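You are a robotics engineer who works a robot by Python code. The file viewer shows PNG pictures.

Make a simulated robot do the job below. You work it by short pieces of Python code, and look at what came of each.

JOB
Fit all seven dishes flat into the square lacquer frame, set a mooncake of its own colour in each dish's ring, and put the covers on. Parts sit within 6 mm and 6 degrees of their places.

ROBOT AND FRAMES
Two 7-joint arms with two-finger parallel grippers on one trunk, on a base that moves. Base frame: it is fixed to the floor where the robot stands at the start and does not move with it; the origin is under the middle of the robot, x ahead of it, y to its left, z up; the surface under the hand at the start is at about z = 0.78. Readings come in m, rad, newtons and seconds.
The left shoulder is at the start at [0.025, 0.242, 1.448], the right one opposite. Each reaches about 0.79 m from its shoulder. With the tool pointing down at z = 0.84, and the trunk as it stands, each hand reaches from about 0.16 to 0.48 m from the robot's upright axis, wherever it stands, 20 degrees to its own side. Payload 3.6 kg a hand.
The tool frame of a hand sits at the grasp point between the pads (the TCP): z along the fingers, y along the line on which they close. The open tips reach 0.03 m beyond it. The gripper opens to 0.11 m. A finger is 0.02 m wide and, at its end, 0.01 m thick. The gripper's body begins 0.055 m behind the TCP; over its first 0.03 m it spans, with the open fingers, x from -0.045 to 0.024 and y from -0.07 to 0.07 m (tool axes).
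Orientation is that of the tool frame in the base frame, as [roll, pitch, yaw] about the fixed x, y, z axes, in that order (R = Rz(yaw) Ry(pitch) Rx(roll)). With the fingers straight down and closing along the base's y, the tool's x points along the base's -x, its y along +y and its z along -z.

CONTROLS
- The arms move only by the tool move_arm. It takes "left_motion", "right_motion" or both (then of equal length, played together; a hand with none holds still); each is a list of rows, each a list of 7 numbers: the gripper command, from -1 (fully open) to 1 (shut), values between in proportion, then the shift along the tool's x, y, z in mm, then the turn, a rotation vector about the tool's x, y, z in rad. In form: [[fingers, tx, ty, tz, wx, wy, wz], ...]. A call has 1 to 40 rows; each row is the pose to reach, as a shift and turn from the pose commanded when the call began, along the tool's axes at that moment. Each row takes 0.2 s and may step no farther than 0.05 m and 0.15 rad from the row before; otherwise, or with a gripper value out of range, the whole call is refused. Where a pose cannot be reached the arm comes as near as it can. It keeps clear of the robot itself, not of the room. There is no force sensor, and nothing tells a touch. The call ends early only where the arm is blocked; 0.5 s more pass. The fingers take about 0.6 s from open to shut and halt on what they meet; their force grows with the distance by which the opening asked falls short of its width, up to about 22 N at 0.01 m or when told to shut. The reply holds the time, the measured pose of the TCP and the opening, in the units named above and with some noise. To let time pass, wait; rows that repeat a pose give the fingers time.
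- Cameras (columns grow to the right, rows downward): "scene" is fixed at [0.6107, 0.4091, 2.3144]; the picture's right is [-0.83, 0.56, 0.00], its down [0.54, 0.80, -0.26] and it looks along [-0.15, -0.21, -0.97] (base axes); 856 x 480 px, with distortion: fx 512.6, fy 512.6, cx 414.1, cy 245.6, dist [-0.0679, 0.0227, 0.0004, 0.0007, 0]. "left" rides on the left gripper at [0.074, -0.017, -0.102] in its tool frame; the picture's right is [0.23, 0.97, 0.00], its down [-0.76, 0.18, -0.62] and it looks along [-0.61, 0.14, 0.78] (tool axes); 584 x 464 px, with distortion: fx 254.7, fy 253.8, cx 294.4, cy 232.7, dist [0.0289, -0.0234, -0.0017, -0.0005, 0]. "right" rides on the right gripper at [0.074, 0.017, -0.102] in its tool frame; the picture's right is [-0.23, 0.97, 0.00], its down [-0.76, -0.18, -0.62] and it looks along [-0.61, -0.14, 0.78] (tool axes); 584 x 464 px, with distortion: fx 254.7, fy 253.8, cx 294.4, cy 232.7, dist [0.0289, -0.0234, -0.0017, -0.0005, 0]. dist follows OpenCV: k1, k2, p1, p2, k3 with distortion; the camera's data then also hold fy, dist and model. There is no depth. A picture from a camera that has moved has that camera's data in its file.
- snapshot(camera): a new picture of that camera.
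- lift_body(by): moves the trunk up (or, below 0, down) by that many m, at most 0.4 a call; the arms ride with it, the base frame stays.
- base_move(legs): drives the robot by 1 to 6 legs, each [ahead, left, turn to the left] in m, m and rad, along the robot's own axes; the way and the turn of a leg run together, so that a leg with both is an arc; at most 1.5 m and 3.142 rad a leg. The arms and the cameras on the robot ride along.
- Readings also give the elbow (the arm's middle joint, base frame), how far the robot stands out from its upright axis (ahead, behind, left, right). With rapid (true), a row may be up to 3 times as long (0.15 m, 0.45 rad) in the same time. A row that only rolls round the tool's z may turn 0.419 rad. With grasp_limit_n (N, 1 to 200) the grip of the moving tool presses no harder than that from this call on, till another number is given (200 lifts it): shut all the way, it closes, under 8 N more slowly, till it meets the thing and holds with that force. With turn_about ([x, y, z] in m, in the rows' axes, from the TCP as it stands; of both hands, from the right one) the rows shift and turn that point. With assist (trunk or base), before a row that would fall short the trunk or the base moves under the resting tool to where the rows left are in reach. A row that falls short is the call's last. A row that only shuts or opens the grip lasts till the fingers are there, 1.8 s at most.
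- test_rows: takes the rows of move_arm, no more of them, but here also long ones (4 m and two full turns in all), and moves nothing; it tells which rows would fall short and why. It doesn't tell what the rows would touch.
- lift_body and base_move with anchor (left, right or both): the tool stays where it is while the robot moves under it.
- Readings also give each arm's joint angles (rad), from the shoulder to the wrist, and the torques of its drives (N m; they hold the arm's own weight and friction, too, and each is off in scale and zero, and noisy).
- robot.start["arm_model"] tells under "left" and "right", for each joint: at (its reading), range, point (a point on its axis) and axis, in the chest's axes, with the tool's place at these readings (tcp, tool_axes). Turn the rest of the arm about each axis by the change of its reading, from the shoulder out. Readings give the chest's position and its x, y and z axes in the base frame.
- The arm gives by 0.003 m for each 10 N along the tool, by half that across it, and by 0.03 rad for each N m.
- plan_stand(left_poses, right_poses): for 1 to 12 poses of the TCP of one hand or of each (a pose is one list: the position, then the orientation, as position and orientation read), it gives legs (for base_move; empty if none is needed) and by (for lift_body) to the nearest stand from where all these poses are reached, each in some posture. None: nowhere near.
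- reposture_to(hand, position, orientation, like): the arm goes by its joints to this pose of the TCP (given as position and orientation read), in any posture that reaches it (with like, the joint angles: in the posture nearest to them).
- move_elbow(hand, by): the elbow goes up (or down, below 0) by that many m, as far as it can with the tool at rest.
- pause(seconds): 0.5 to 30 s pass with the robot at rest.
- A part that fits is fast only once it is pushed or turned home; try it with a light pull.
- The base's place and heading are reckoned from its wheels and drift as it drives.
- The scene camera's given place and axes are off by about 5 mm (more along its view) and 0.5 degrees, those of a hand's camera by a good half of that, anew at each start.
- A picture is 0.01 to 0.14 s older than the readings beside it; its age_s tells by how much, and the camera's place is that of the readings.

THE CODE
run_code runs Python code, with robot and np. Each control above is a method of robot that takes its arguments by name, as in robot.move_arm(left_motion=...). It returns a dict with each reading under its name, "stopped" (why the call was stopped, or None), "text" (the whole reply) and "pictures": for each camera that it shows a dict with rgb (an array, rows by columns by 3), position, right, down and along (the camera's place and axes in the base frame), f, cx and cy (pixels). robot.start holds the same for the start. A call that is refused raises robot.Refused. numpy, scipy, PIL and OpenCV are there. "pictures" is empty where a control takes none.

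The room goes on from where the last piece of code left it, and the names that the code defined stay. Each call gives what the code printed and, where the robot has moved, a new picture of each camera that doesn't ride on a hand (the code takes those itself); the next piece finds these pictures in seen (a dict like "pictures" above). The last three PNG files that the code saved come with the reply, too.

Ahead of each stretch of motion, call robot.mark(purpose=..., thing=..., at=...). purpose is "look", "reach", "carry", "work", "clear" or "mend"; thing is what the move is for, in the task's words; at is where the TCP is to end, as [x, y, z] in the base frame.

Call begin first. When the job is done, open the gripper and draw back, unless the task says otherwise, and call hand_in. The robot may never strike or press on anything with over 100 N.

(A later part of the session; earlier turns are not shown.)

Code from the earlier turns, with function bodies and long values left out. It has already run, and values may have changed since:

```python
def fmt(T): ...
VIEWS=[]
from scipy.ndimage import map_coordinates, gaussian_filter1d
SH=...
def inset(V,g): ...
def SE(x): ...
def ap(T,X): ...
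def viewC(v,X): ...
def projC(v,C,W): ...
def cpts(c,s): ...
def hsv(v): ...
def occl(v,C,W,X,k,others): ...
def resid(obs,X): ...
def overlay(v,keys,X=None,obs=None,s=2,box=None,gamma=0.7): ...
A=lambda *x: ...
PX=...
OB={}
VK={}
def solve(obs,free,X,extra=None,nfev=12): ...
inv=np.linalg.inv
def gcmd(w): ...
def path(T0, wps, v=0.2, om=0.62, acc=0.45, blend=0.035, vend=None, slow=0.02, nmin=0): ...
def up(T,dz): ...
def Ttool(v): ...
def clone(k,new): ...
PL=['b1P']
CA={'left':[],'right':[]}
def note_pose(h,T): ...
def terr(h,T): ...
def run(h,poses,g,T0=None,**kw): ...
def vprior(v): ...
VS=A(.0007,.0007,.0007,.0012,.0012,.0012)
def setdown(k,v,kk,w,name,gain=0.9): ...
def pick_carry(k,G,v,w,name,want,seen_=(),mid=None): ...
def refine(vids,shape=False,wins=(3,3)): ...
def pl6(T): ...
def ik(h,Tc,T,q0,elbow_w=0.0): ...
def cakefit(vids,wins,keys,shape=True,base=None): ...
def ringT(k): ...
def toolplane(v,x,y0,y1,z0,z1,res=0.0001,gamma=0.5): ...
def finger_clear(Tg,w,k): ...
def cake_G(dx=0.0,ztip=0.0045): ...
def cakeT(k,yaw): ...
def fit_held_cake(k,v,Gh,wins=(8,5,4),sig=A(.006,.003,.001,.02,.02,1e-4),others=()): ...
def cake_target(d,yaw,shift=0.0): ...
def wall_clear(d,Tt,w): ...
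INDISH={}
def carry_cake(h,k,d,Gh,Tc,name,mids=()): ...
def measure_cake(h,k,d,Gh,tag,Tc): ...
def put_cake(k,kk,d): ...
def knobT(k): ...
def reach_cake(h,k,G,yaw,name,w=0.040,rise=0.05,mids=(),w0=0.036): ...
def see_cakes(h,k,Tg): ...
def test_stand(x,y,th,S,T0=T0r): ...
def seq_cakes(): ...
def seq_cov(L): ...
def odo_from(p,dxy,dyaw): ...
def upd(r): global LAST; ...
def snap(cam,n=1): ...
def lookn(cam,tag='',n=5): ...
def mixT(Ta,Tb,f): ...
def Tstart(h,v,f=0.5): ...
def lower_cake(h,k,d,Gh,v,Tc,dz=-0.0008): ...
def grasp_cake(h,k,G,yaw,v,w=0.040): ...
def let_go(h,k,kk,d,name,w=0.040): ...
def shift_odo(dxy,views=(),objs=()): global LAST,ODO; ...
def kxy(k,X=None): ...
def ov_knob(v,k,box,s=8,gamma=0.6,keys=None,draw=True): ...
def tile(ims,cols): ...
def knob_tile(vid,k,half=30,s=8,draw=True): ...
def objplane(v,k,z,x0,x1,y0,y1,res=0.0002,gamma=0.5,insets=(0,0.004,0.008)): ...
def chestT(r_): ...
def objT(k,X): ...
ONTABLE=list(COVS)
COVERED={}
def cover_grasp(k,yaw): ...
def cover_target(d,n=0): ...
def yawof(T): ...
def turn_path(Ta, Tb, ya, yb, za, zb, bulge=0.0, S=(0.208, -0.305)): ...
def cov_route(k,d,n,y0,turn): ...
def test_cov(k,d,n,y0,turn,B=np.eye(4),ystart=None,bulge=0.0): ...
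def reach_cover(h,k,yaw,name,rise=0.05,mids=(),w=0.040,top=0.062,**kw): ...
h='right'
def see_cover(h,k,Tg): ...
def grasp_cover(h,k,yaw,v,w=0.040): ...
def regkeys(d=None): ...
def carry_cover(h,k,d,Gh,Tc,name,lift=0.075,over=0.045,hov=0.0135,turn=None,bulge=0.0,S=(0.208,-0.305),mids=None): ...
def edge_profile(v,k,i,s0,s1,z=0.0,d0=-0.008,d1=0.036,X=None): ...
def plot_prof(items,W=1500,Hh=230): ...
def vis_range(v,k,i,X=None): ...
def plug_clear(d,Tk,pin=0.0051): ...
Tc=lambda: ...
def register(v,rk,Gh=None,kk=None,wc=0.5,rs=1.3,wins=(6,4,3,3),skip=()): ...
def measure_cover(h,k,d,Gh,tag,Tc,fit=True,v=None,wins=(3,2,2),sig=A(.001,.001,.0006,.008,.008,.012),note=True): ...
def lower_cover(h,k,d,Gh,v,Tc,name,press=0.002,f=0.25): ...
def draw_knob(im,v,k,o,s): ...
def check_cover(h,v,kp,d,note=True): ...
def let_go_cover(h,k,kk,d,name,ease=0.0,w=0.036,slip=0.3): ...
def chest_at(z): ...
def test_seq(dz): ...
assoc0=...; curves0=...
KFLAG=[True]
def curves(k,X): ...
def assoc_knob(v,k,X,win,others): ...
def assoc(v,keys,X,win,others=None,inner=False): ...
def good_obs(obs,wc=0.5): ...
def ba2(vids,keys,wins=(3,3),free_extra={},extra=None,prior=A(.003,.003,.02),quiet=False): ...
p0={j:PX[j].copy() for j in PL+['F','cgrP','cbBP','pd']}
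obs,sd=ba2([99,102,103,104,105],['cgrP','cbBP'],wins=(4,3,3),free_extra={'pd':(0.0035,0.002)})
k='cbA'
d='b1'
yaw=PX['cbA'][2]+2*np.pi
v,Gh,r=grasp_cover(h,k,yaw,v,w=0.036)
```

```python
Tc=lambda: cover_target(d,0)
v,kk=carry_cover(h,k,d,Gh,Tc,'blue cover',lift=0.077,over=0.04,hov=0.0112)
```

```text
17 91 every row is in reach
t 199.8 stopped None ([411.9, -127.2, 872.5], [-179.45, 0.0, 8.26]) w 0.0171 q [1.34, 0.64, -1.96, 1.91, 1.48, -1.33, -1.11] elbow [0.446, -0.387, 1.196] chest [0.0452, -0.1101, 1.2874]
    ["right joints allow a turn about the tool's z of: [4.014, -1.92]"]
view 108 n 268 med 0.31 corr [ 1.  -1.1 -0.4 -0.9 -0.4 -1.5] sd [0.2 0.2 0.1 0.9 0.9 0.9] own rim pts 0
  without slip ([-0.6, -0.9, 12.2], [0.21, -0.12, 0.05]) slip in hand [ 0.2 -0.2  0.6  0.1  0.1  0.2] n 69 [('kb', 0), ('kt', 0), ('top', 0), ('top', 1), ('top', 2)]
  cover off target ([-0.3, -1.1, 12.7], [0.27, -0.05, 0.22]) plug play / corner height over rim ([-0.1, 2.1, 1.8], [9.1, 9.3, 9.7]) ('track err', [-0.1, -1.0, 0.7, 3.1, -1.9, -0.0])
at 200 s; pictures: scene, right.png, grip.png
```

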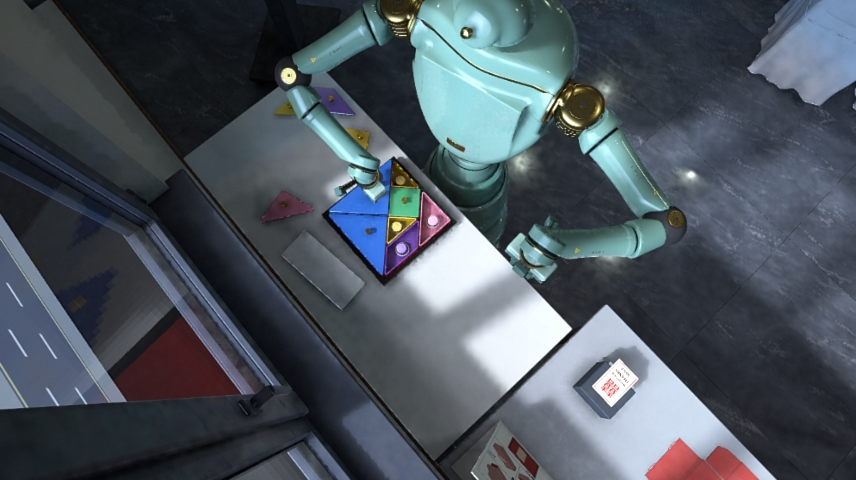

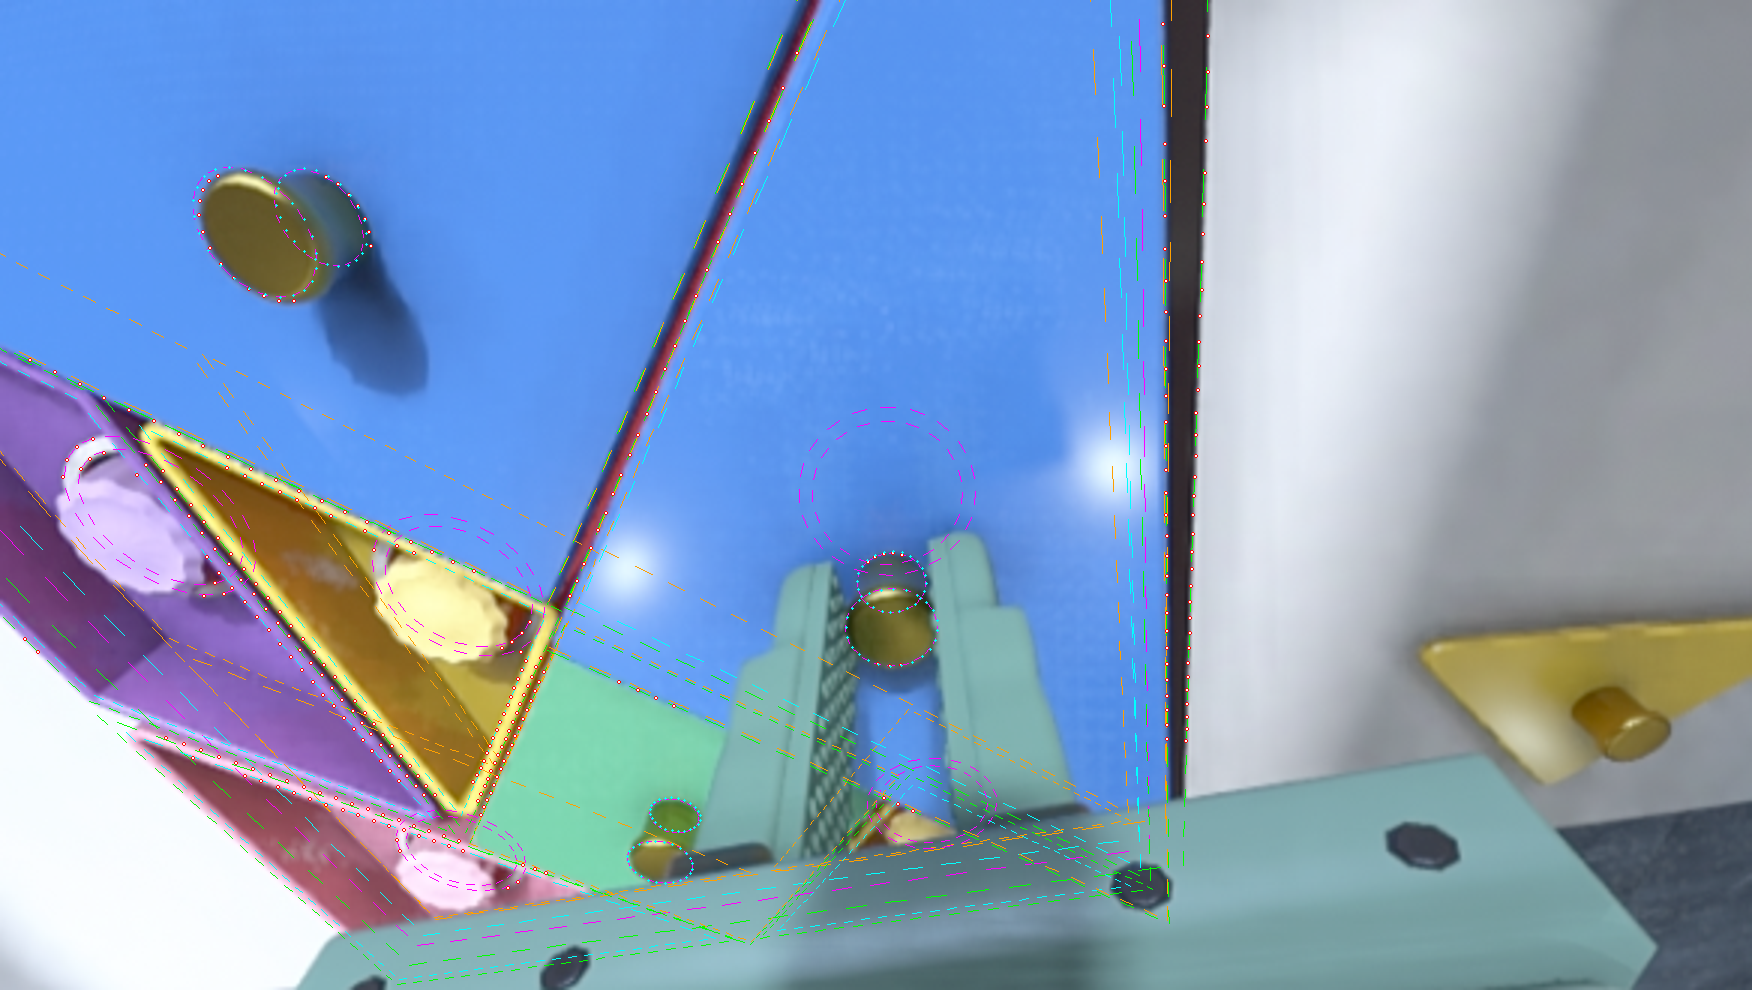

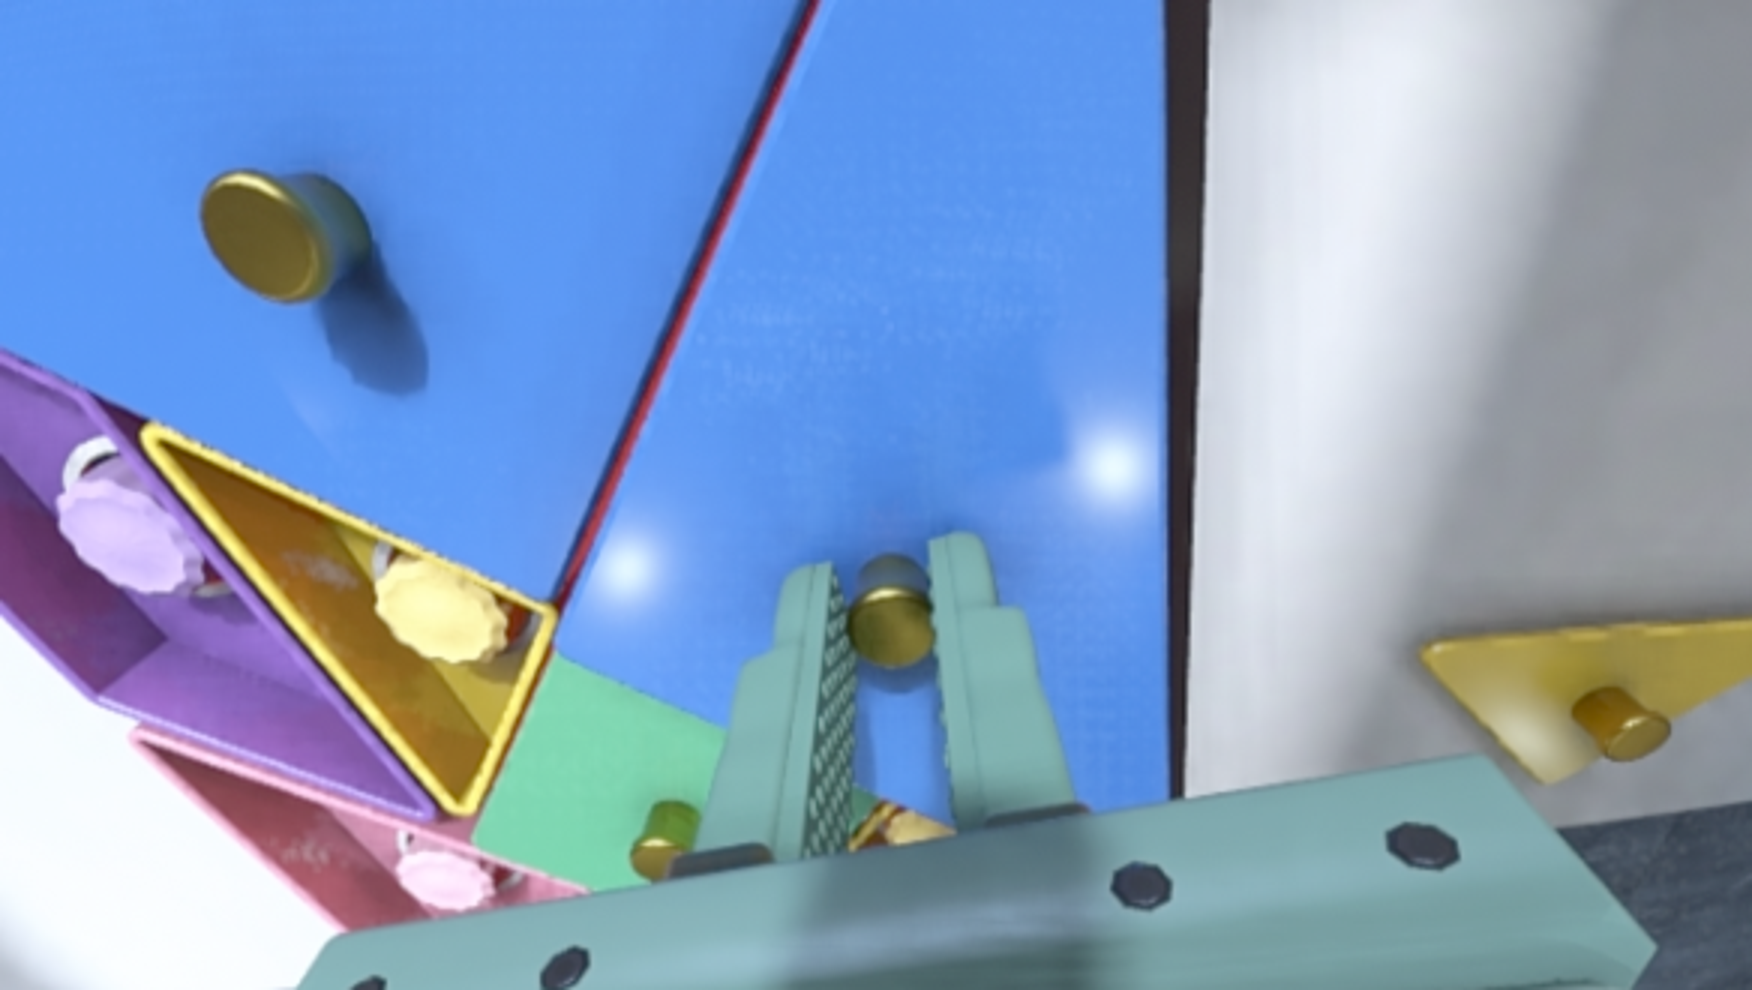

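```python
def newG(kk,v,f): return inv(OB[kk]['T0']@SE(f*PX[kk]))@Ttool(v)
Gh=newG(kk,v,0.4); print(fmt(Gh))
v,kk=lower_cover(h,k,d,Gh,v,Tc,'blue cover')
```

```text
([-0.4, 10.6, 42.6], [-179.6, -0.04, 0.21])
t 200.8 stopped None ([413.0, -126.0, 861.2], [-179.51, 0.0, 8.14]) w 0.0171 q [1.31, 0.62, -1.96, 1.87, 1.46, -1.31, -1.12] elbow [0.446, -0.385, 1.188] chest [0.0445, -0.1086, 1.2878]
    ["right joints allow a turn about the tool's z of: [4.014, -1.92]"]
rows 4 torque change [-2.52  0.87 -2.23 -2.08 -0.29  0.01 -0.16]
view 109 n 253 med 0.30 corr [ 0.6 -1.9 -0.2 -1.6 -0.4 -1.5] sd [0.2 0.2 0.1 0.9 0.9 1. ] own rim pts 0
  without slip ([0.5, 0.1, 0.6], [0.22, -0.08, 0.04]) slip in hand [ 0.2 -0.2  0.3 -0.5 -0.3  0. ] n 69 [('kb', 0), ('kt', 0), ('top', 0), ('top', 1), ('top', 2)]
  cover off target ([0.7, -0.1, 0.8], [-0.26, -0.42, 0.09]) plug play / corner height over rim ([1.2, 0.9, 2.0], [-3.2, -1.5, -2.9]) ('track err', [0.4, -0.7, 3.1, 6.2, -2.2, 0.7])
at 201 s; pictures: scene, right.png, grip.png
```

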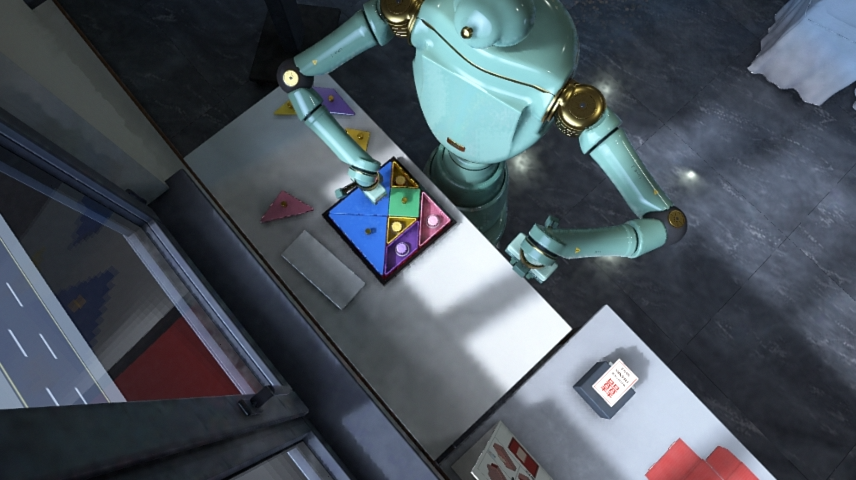

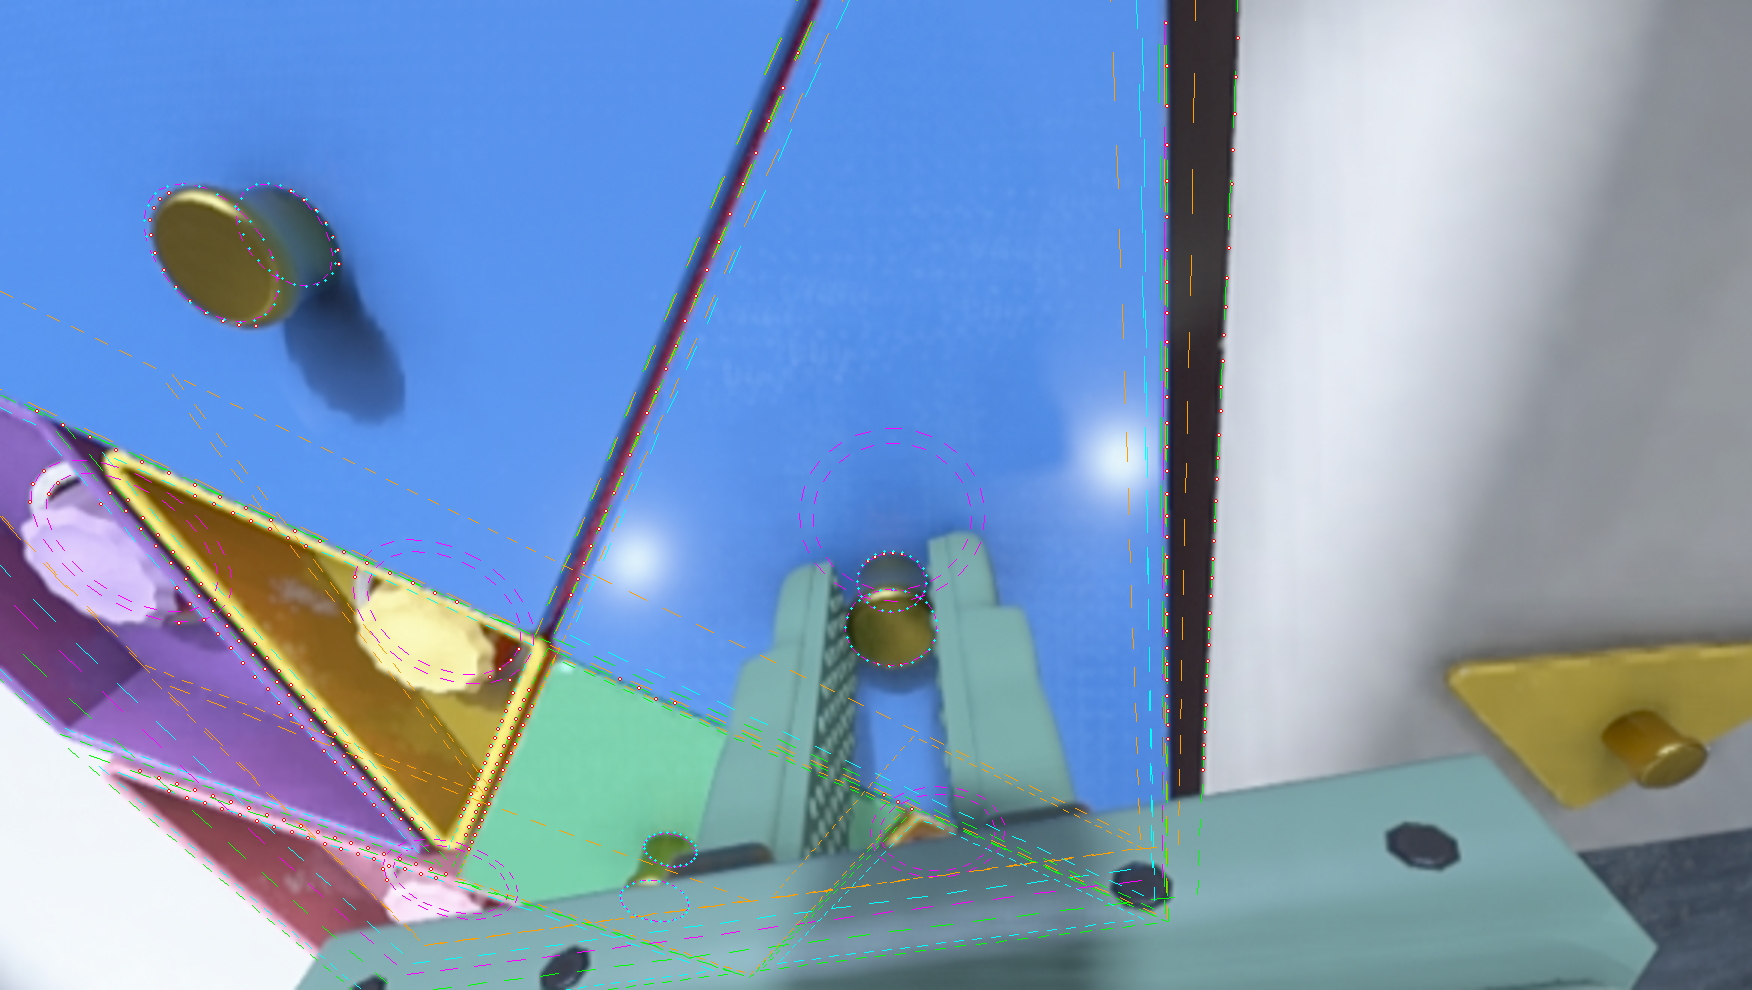

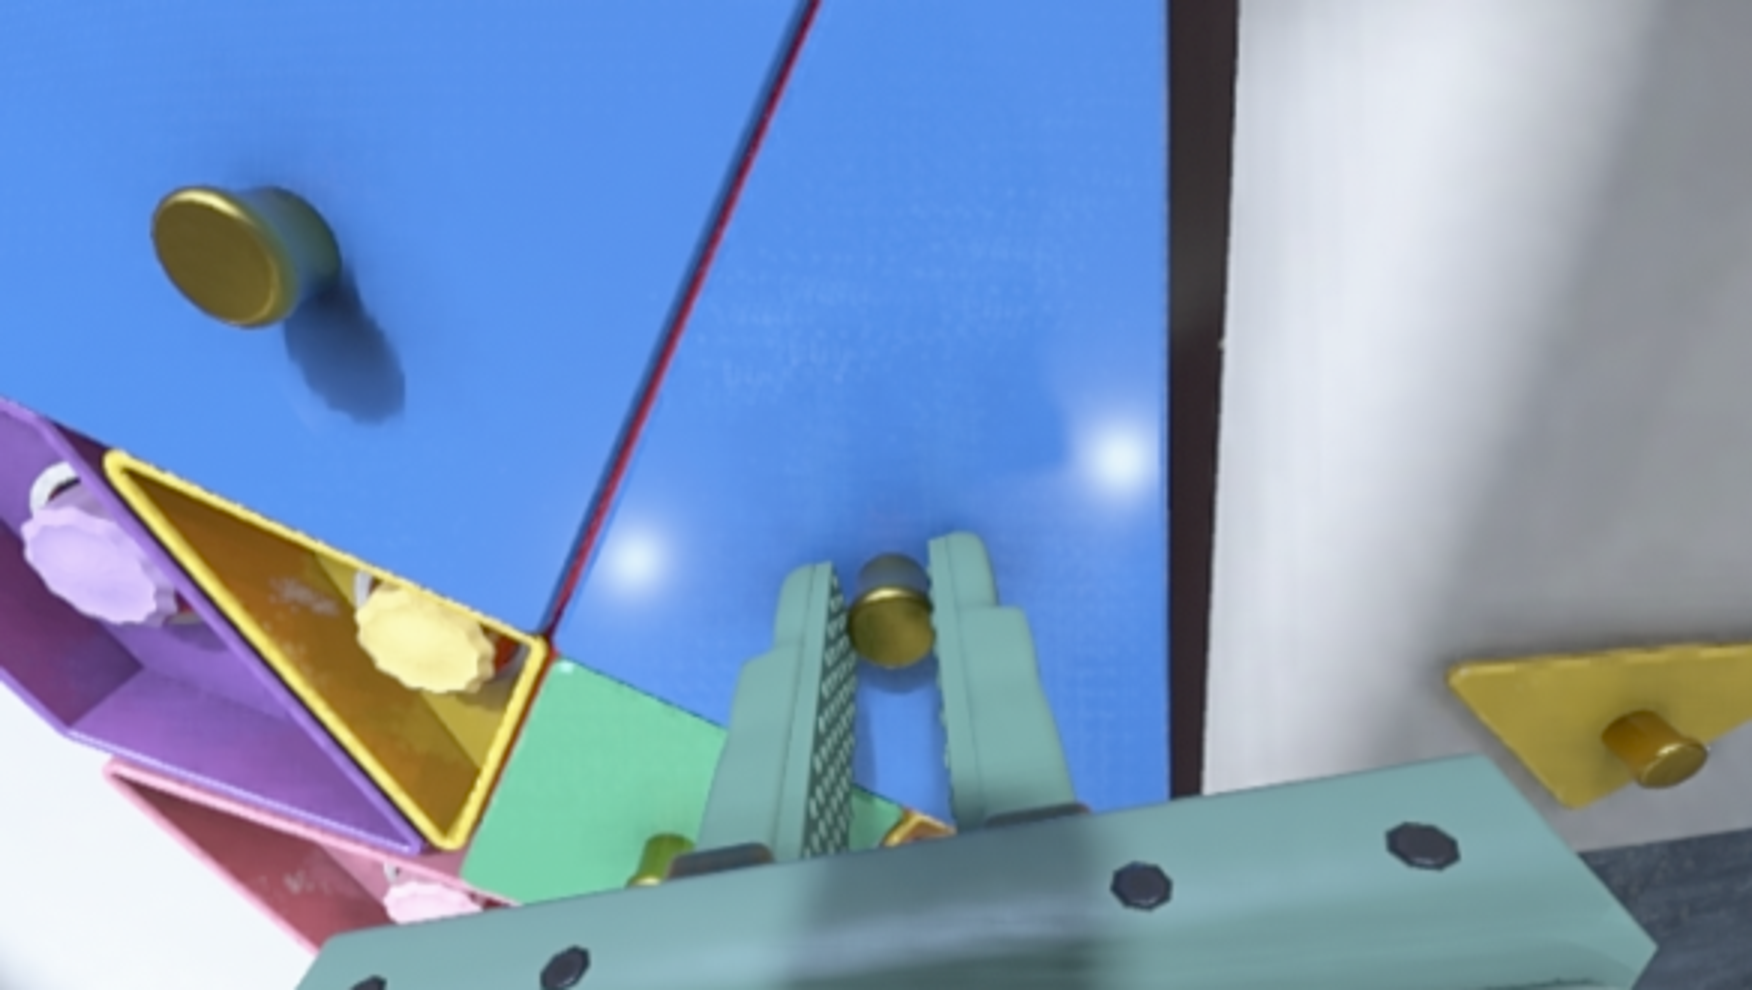

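```python
def check_cover(h,v,kp,d,note=True):
    rk=regkeys(); VK[v['id']]=rk+[c for j,c in INDISH.items() if j not in COVERED]+ONTABLE
    obs,sd=register(v,[j for j in rk if j!=kp],None,None,0.5,1.2)
    if note: note_pose(h,Ttool(v))
    o3=good_obs(assoc(v,[kp],PX,3,others=[kp]),1.0); res=[(o['key'],round(float(np.median(r_)),2)) for o,r_ in zip(o3,resid(o3,PX))]
    print('view',v['id'],fmt(Ttool(v)),'as set',plug_clear(d,objT(kp,PX)),'edge resid',res,terr(h,Ttool(v)))
    im=overlay(v,rk,obs=obs+o3,s=3,box=(0,0,584,330)); im.save('rel.png'); v['ok']=len(res)>=2 and max(abs(x[1]) for x in res)<1.5; return v
v=let_go_cover(h,k,kk,d,'blue cover'); assert v['ok']
k='cpk'; d='pk'; yaw=PX['cpk'][2]+np.pi; print(np.degrees(yaw))
v=reach_cover(h,k,yaw,'pink cover',rise=0.04,w=0.036,top=0.062)
```

```text
t 201.5 stopped None ([413.3, -126.6, 858.1], [-179.85, 0.29, 8.08]) w 0.0364 q [1.31, 0.62, -1.96, 1.86, 1.47, -1.31, -1.13] elbow [0.445, -0.382, 1.186] chest [0.0449, -0.1097, 1.288]
    ["right joints allow a turn about the tool's z of: [4.014, -1.92]"]
view 110 ([415.7, -127.5, 857.2], [-179.72, 0.28, 8.09]) as set ([1.4, 1.0, 1.9], [-3.4, -3.4, -3.4]) edge resid [(('top', 0), -0.79), (('top', 1), -0.24), (('top', 2), 0.13), (('kt', 0), -0.5), (('kb', 0), 0.25)] ('track err', [1.6, -0.7, -0.3, -0.4, 3.6, 1.3])
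339.2849369321866
10 every row is in reach
t 204.0 stopped None ([647.8, -272.1, 851.3], [179.79, -0.11, -20.85]) w 0.0364 q [1.28, 0.71, -1.8, 1.0, 1.91, -1.21, -1.75] elbow [0.439, -0.41, 1.19] chest [0.0454, -0.1096, 1.2875]
    ["right joints allow a turn about the tool's z of: [4.887, -1.222]"]
111 ([646.6, -275.7, 849.1], [179.71, -0.15, -20.67]) ([648.5, -274.2, 822.9], [180.0, 0.0, -20.72]) moved [-0.5 -3.8  0.6] n 83 med 0.14 [('bot', 2), ('kb', 0), ('kt', 0), ('top', 0), ('top', 1)] [ 0.8 -3.2  2.2 -0.3  2.7 -0.5]
at 204 s; pictures: scene, rel.png, grip.png, right.png
```

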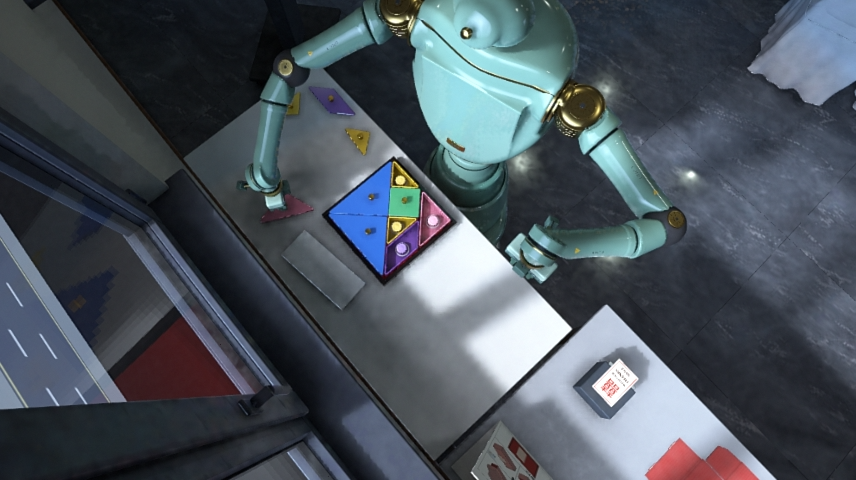

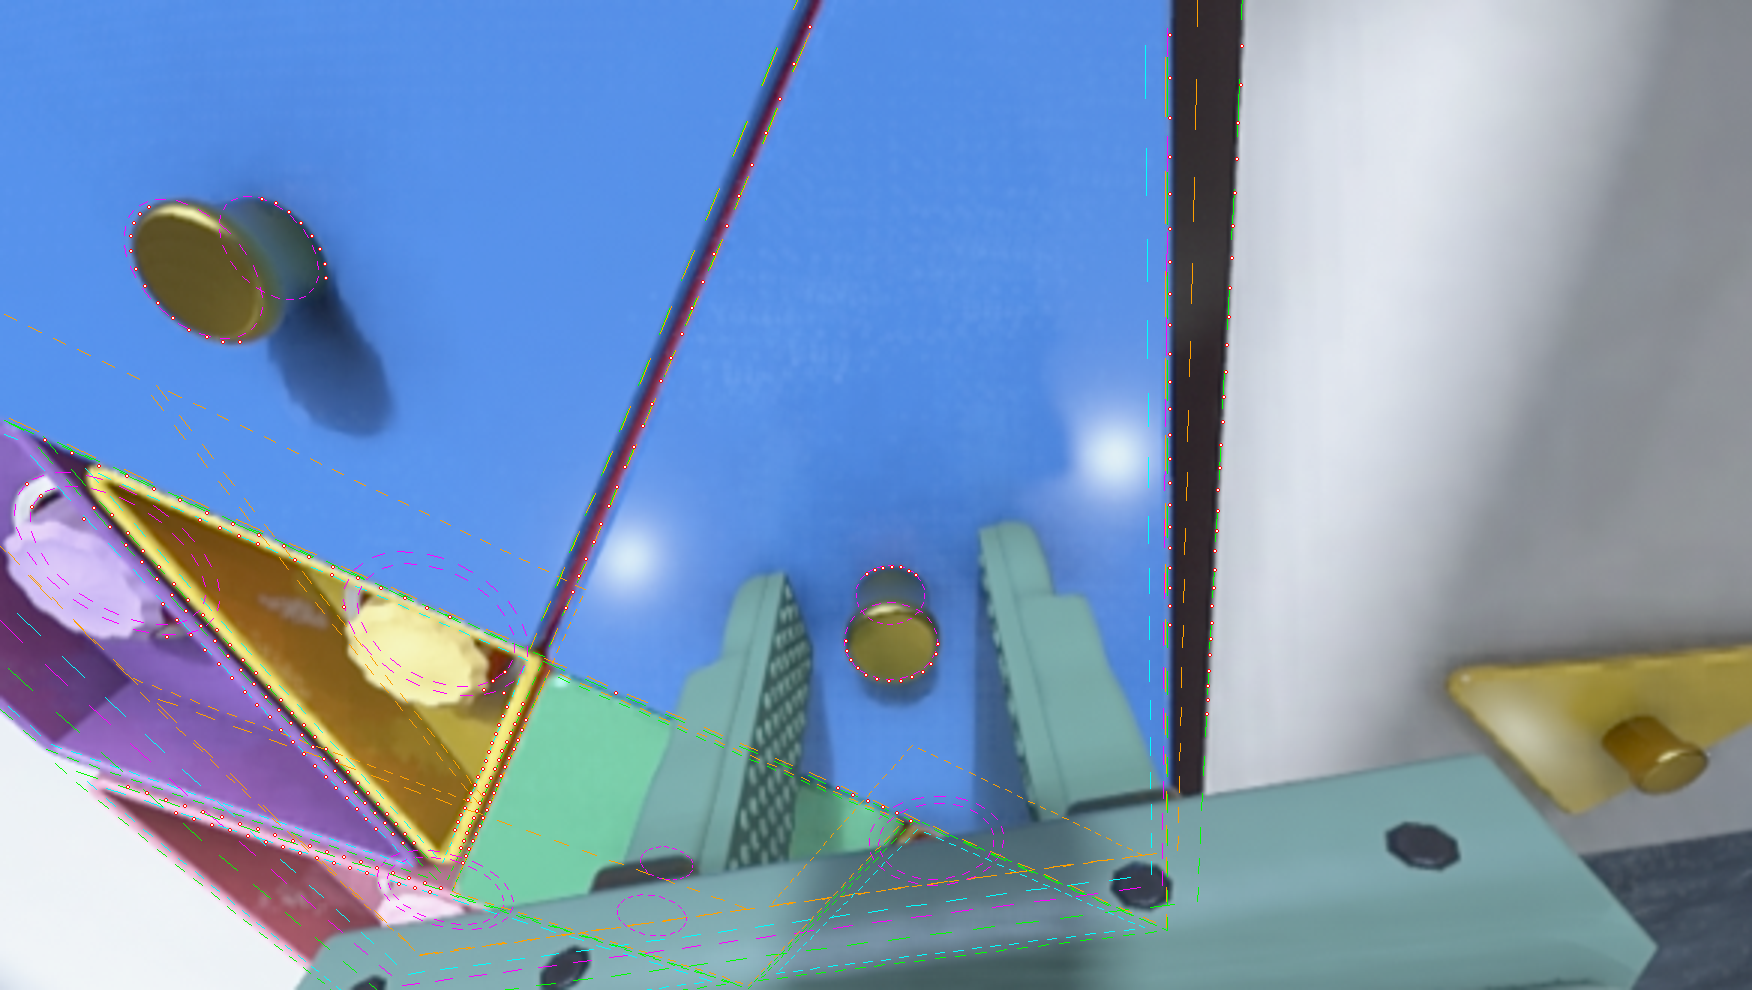

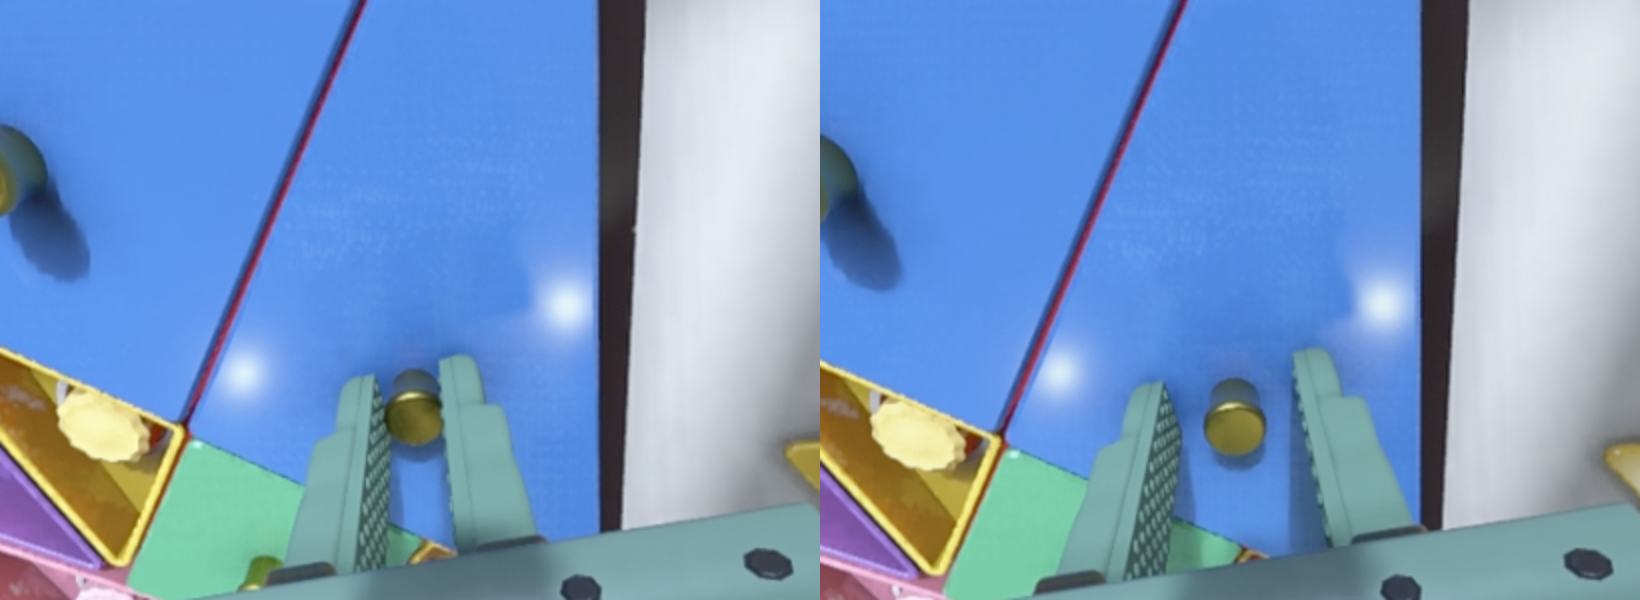

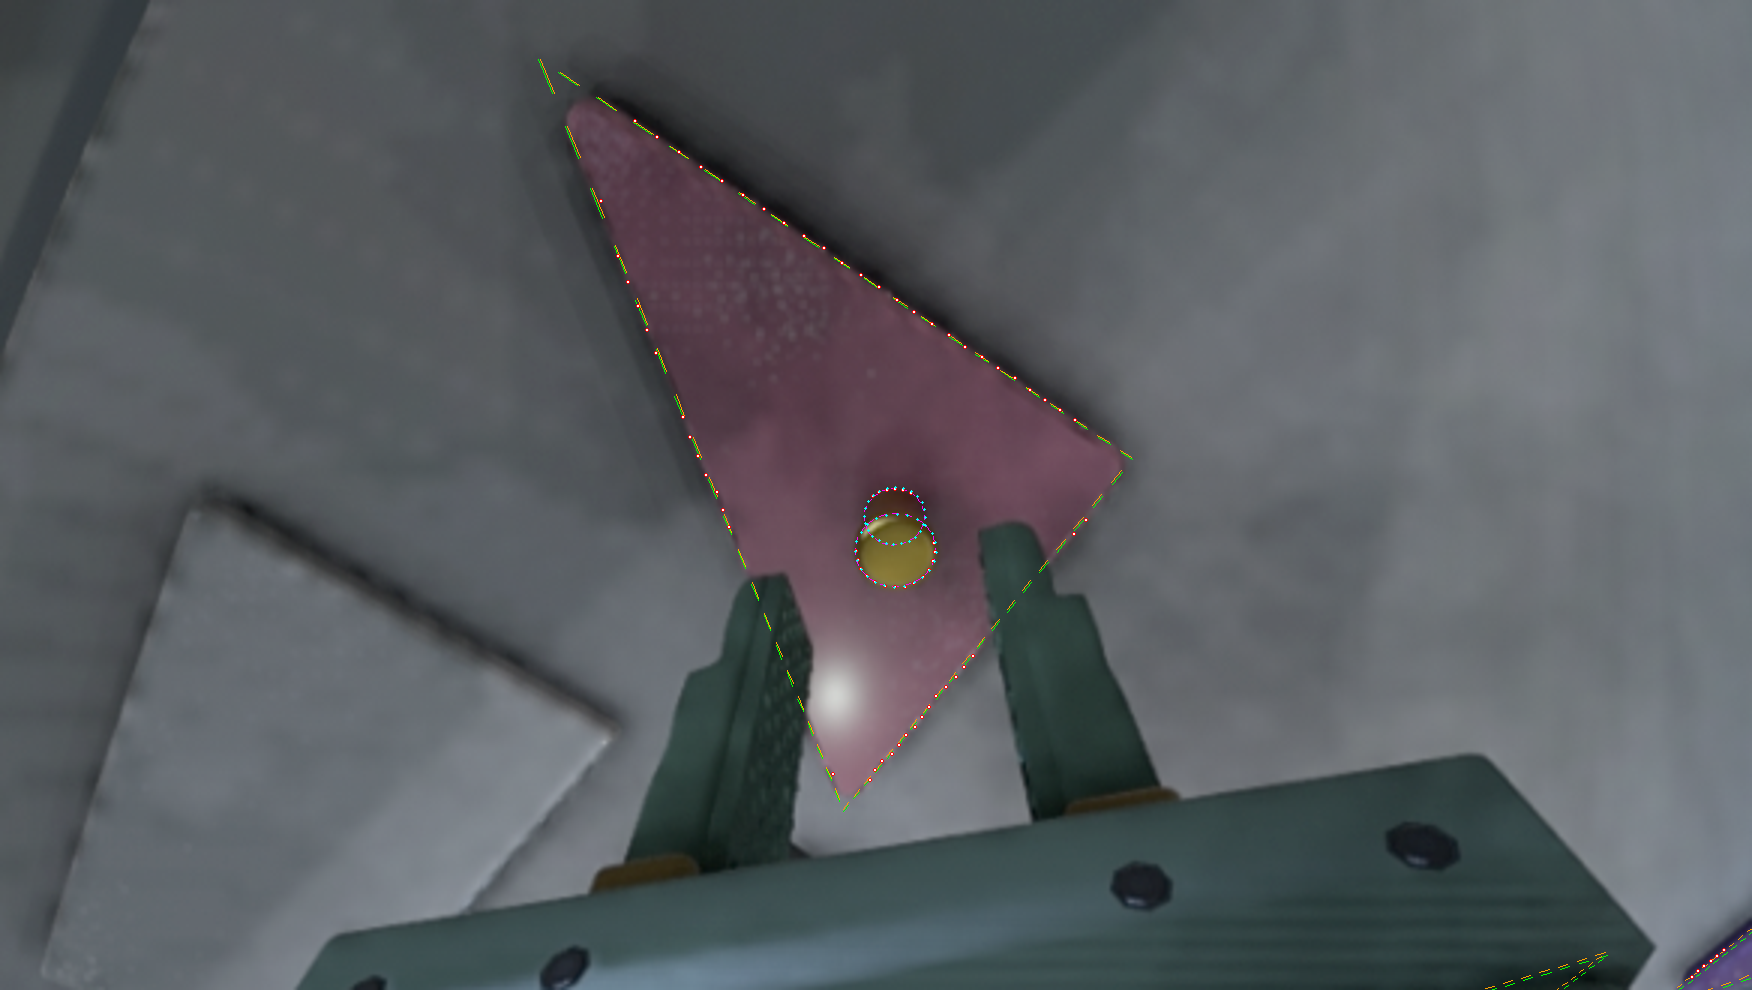

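```python
PX['cpk']=PX['cpk']-A(-0.0005,-0.0038,0); p0=PX['cpk'].copy(); CA[h].pop(); PX['view%d'%v['id']]=vprior(v)
for win in (8,5,3):
    obs=assoc(v,[k],PX,win,others=[k]); solve(obs,{k:(p0,A(.002,.002,.02)),'view%d'%v['id']:(vprior(v),v['VS'])},PX,nfev=4)
note_pose(h,Ttool(v)); print(fmt(Ttool(v)),((PX[k]-p0)*[1000,1000,57.3]).round(1),terr(h,Ttool(v)))
def near_keys(v,ks,dmax=0.26):
    C=viewC(v,PX); return [j for j in ks if np.linalg.norm(objT(j,PX)[:2,3]-C[:2,3])<dmax]
def see_cover(h,k,Tg):
    v=lookn(h,'hover '+k); ks=list(ONTABLE)+['F']; VK[v['id']]=ks; p0={j:PX[j].copy() for j in ONTABLE}; v['VS']=VS*A(2.2,2.2,2.2,1.5,1.5,1.5)
    for win in (8,5,3):
        obs=assoc(v,[k] if win>3 else near_keys(v,ONTABLE),PX,win,others=ks)
        free={j:(p0[j],A(.002,.002,.02)) for j in set(o['k'] for o in obs)}; free['view%d'%v['id']]=(vprior(v),v['VS'])
        sd=solve(obs,free,PX,nfev=4)
    rr=np.concatenate(resid(obs,PX))
    note_pose(h,Ttool(v)); print(v['id'],fmt(Ttool(v)),fmt(Tg),'moved',((PX[k]-p0[k])*[1000,1000,57.3]).round(1),'n',len(rr),'med %.2f'%np.median(np.abs(rr)),sorted(set(o['key'] for o in obs if o['k']==k)),(PX['view%d'%v['id']]*1000).round(1))
    im=overlay(v,ONTABLE,obs=obs,s=3,box=(0,0,584,330)); im.save(h+'.png'); return v
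def grasp_cover(h,k,yaw,v,w=0.036):
    T0=Tstart(h,v,0.35); Tg=cover_grasp(k,yaw)
    pl=path(T0,[up(Tg,0.016),Tg],v=0.07,blend=0.004,vend=0.04)
    r=run(h,pl+[Tg],[gcmd(w)]*len(pl)+[1],T0,grasp_limit_n=18)
    v=lookn(h,'grip '+k); ks=list(ONTABLE)+['F']; VK[v['id']]=ks; p0={j:PX[j].copy() for j in ONTABLE}; v['VS']=VS*A(2.5,2.5,2.5,1.3,1.3,1.3)
    for win in (7,4,3,2):
        obs=assoc(v,[k] if win>3 else near_keys(v,ONTABLE),PX,win,others=ks)
        free={j:(p0[j],A(.002,.002,.02) if j==k else A(.001,.001,.01)) for j in set(o['k'] for o in obs)}; free['view%d'%v['id']]=(vprior(v),v['VS'])
        sd=solve([dict(o,w=o.get('w',1)*(1 if o['k']==k else 0.4)) for o in obs],free,PX,nfev=4)
    ONTABLE.remove(k); Tt=Ttool(v); note_pose(h,Tt); Gh=inv(objT(k,PX))@Tt; rr=np.concatenate(resid(obs,PX))
    print(v['id'],fmt(Tt),fmt(Tg),'moved',((PX[k]-p0[k])*[1000,1000,57.3]).round(1),'Gh',fmt(Gh),'knob in tool',(ap(inv(Gh),np.r_[kxy(k),0.026])*1000).round(1),'n',len(rr),'med %.2f'%np.median(np.abs(rr)),sorted(set(o['key'] for o in obs if o['k']==k)),terr(h,Tt))
    overlay(v,ks,obs=obs,s=3,box=(0,0,584,330),gamma=0.6).save('grip.png'); return v,Gh,r
v,Gh,r=grasp_cover(h,k,yaw,v,w=0.036); vgrip=v
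```

```text
([647.0, -272.7, 848.8], [179.81, -0.19, -20.79]) [ 0.1 -0.8 -0.1] ('track err', [-1.3, 1.1, -1.2, -3.9, -1.9, -1.6])
t 206.4 stopped None ([650.3, -274.8, 824.4], [-179.79, -0.17, -20.62]) w 0.0171 q [1.21, 0.66, -1.77, 0.88, 1.91, -1.17, -1.84] elbow [0.439, -0.397, 1.168] chest [0.045, -0.1097, 1.2875]
    ["right joints allow a turn about the tool's z of: [5.061, -1.047]"]
112 ([649.2, -275.8, 822.1], [-179.81, -0.23, -20.74]) ([648.7, -275.0, 822.9], [180.0, 0.0, -20.72]) moved [ 0.2 -0.7 -0.1] Gh ([-0.4, 7.6, 42.3], [-179.81, -0.23, 179.56]) knob in tool [-0.4  0.1 16.3] n 52 med 0.15 [('bot', 2), ('kt', 0), ('top', 0), ('top', 1)] ('track err', [-0.4, -0.2, -1.7, -0.9, -5.6, -1.5])
at 206 s; pictures: scene, grip.png
```

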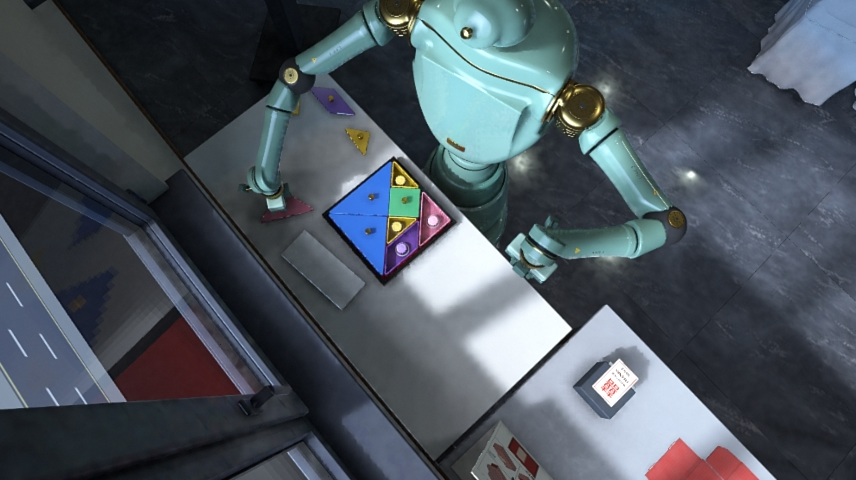

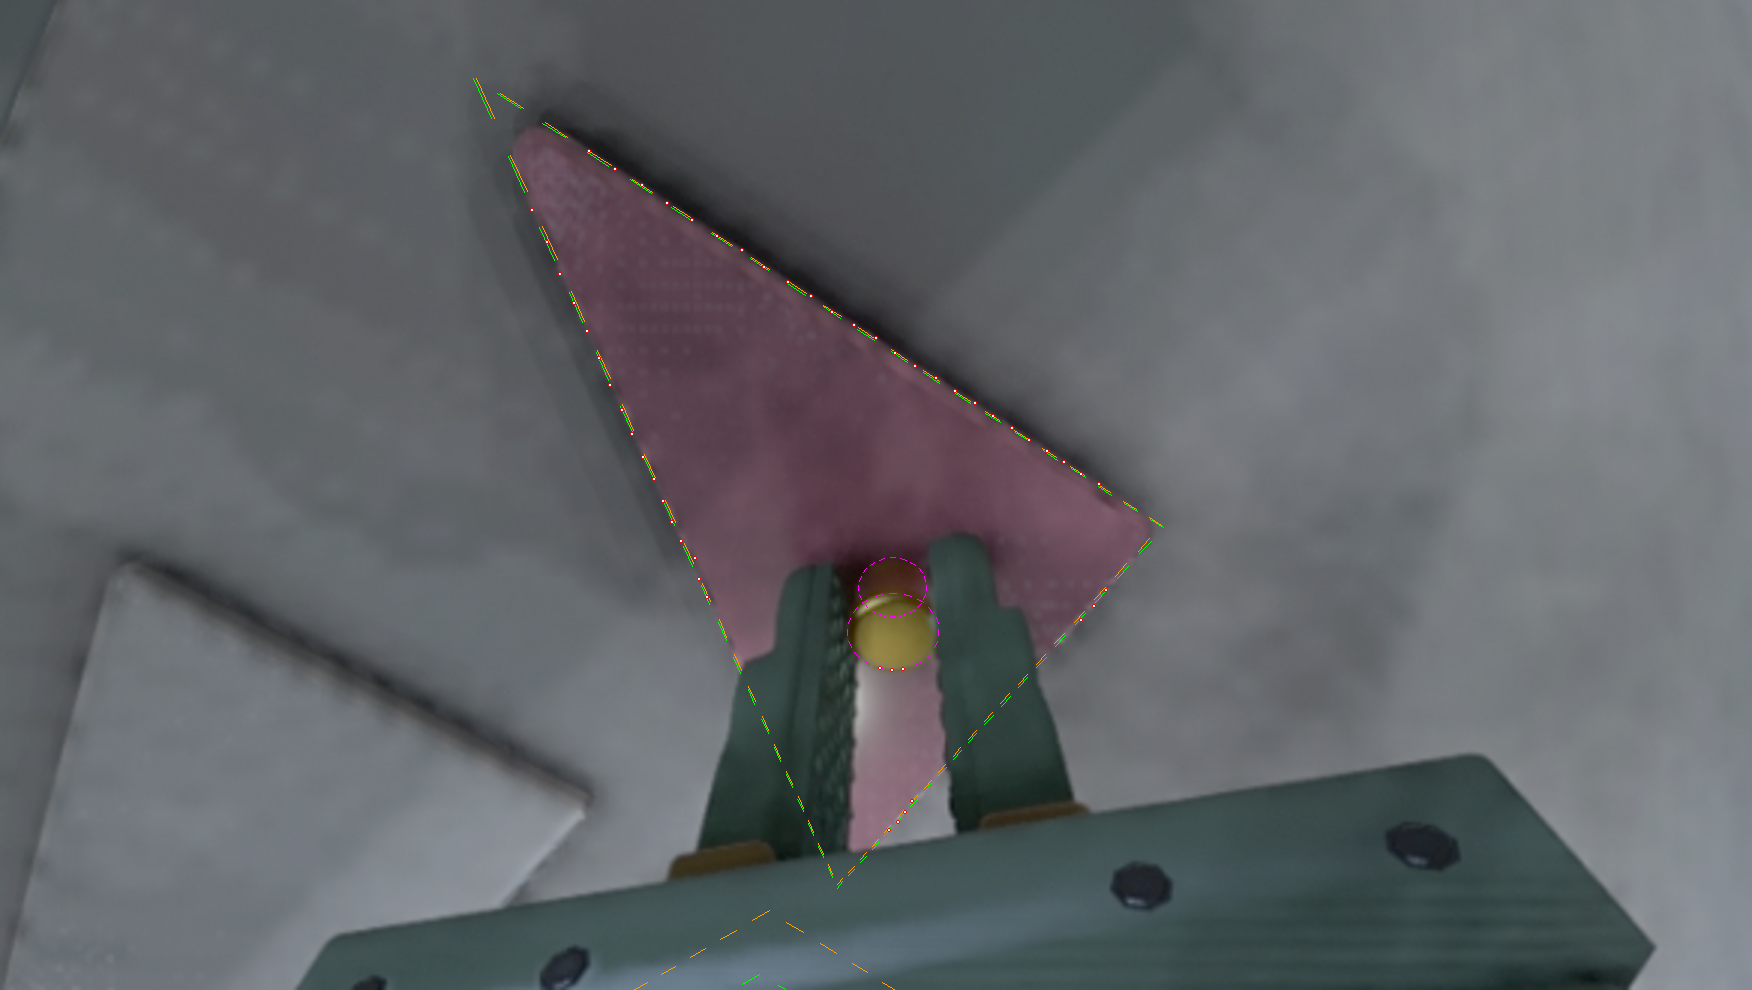

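```python
Tc=lambda: cover_target(d,0)
v,kk=carry_cover(h,k,d,Gh,Tc,'pink cover',lift=0.080,over=0.043,hov=0.0108)
```

```text
20 -107 every row is in reach
t 210.7 stopped None ([293.6, 36.0, 870.0], [-179.62, -0.52, -127.59]) w 0.0171 q [1.4, -0.01, -2.06, 1.66, 1.63, -1.34, 1.65] elbow [0.42, -0.188, 1.194] chest [0.0456, -0.1086, 1.2846]
    ["right joints allow a turn about the tool's z of: [1.396, -4.538]"]
view 113 n 238 med 0.46 corr [-1.3  0.6 -0.1  3.1  0.3  0.2] sd [0.2 0.2 0.1 0.9 1.1 0.6] own rim pts 26
  without slip ([0.6, 0.4, 10.6], [-0.12, 0.45, -0.11]) slip in hand [ 1.1 -1.3 -0.6  0.4 -0.2  0.6] n 23 [('bot', 2), ('kt', 0), ('top', 1)]
  cover off target ([1.6, -0.9, 10.0], [0.29, 0.28, 0.45]) plug play / corner height over rim ([-0.1, 0.4, 3.0], [6.9, 6.1, 6.9]) ('track err', [0.2, 0.7, -0.0, -6.8, 2.9, -1.5])
at 211 s; pictures: scene, right.png, grip.png
```

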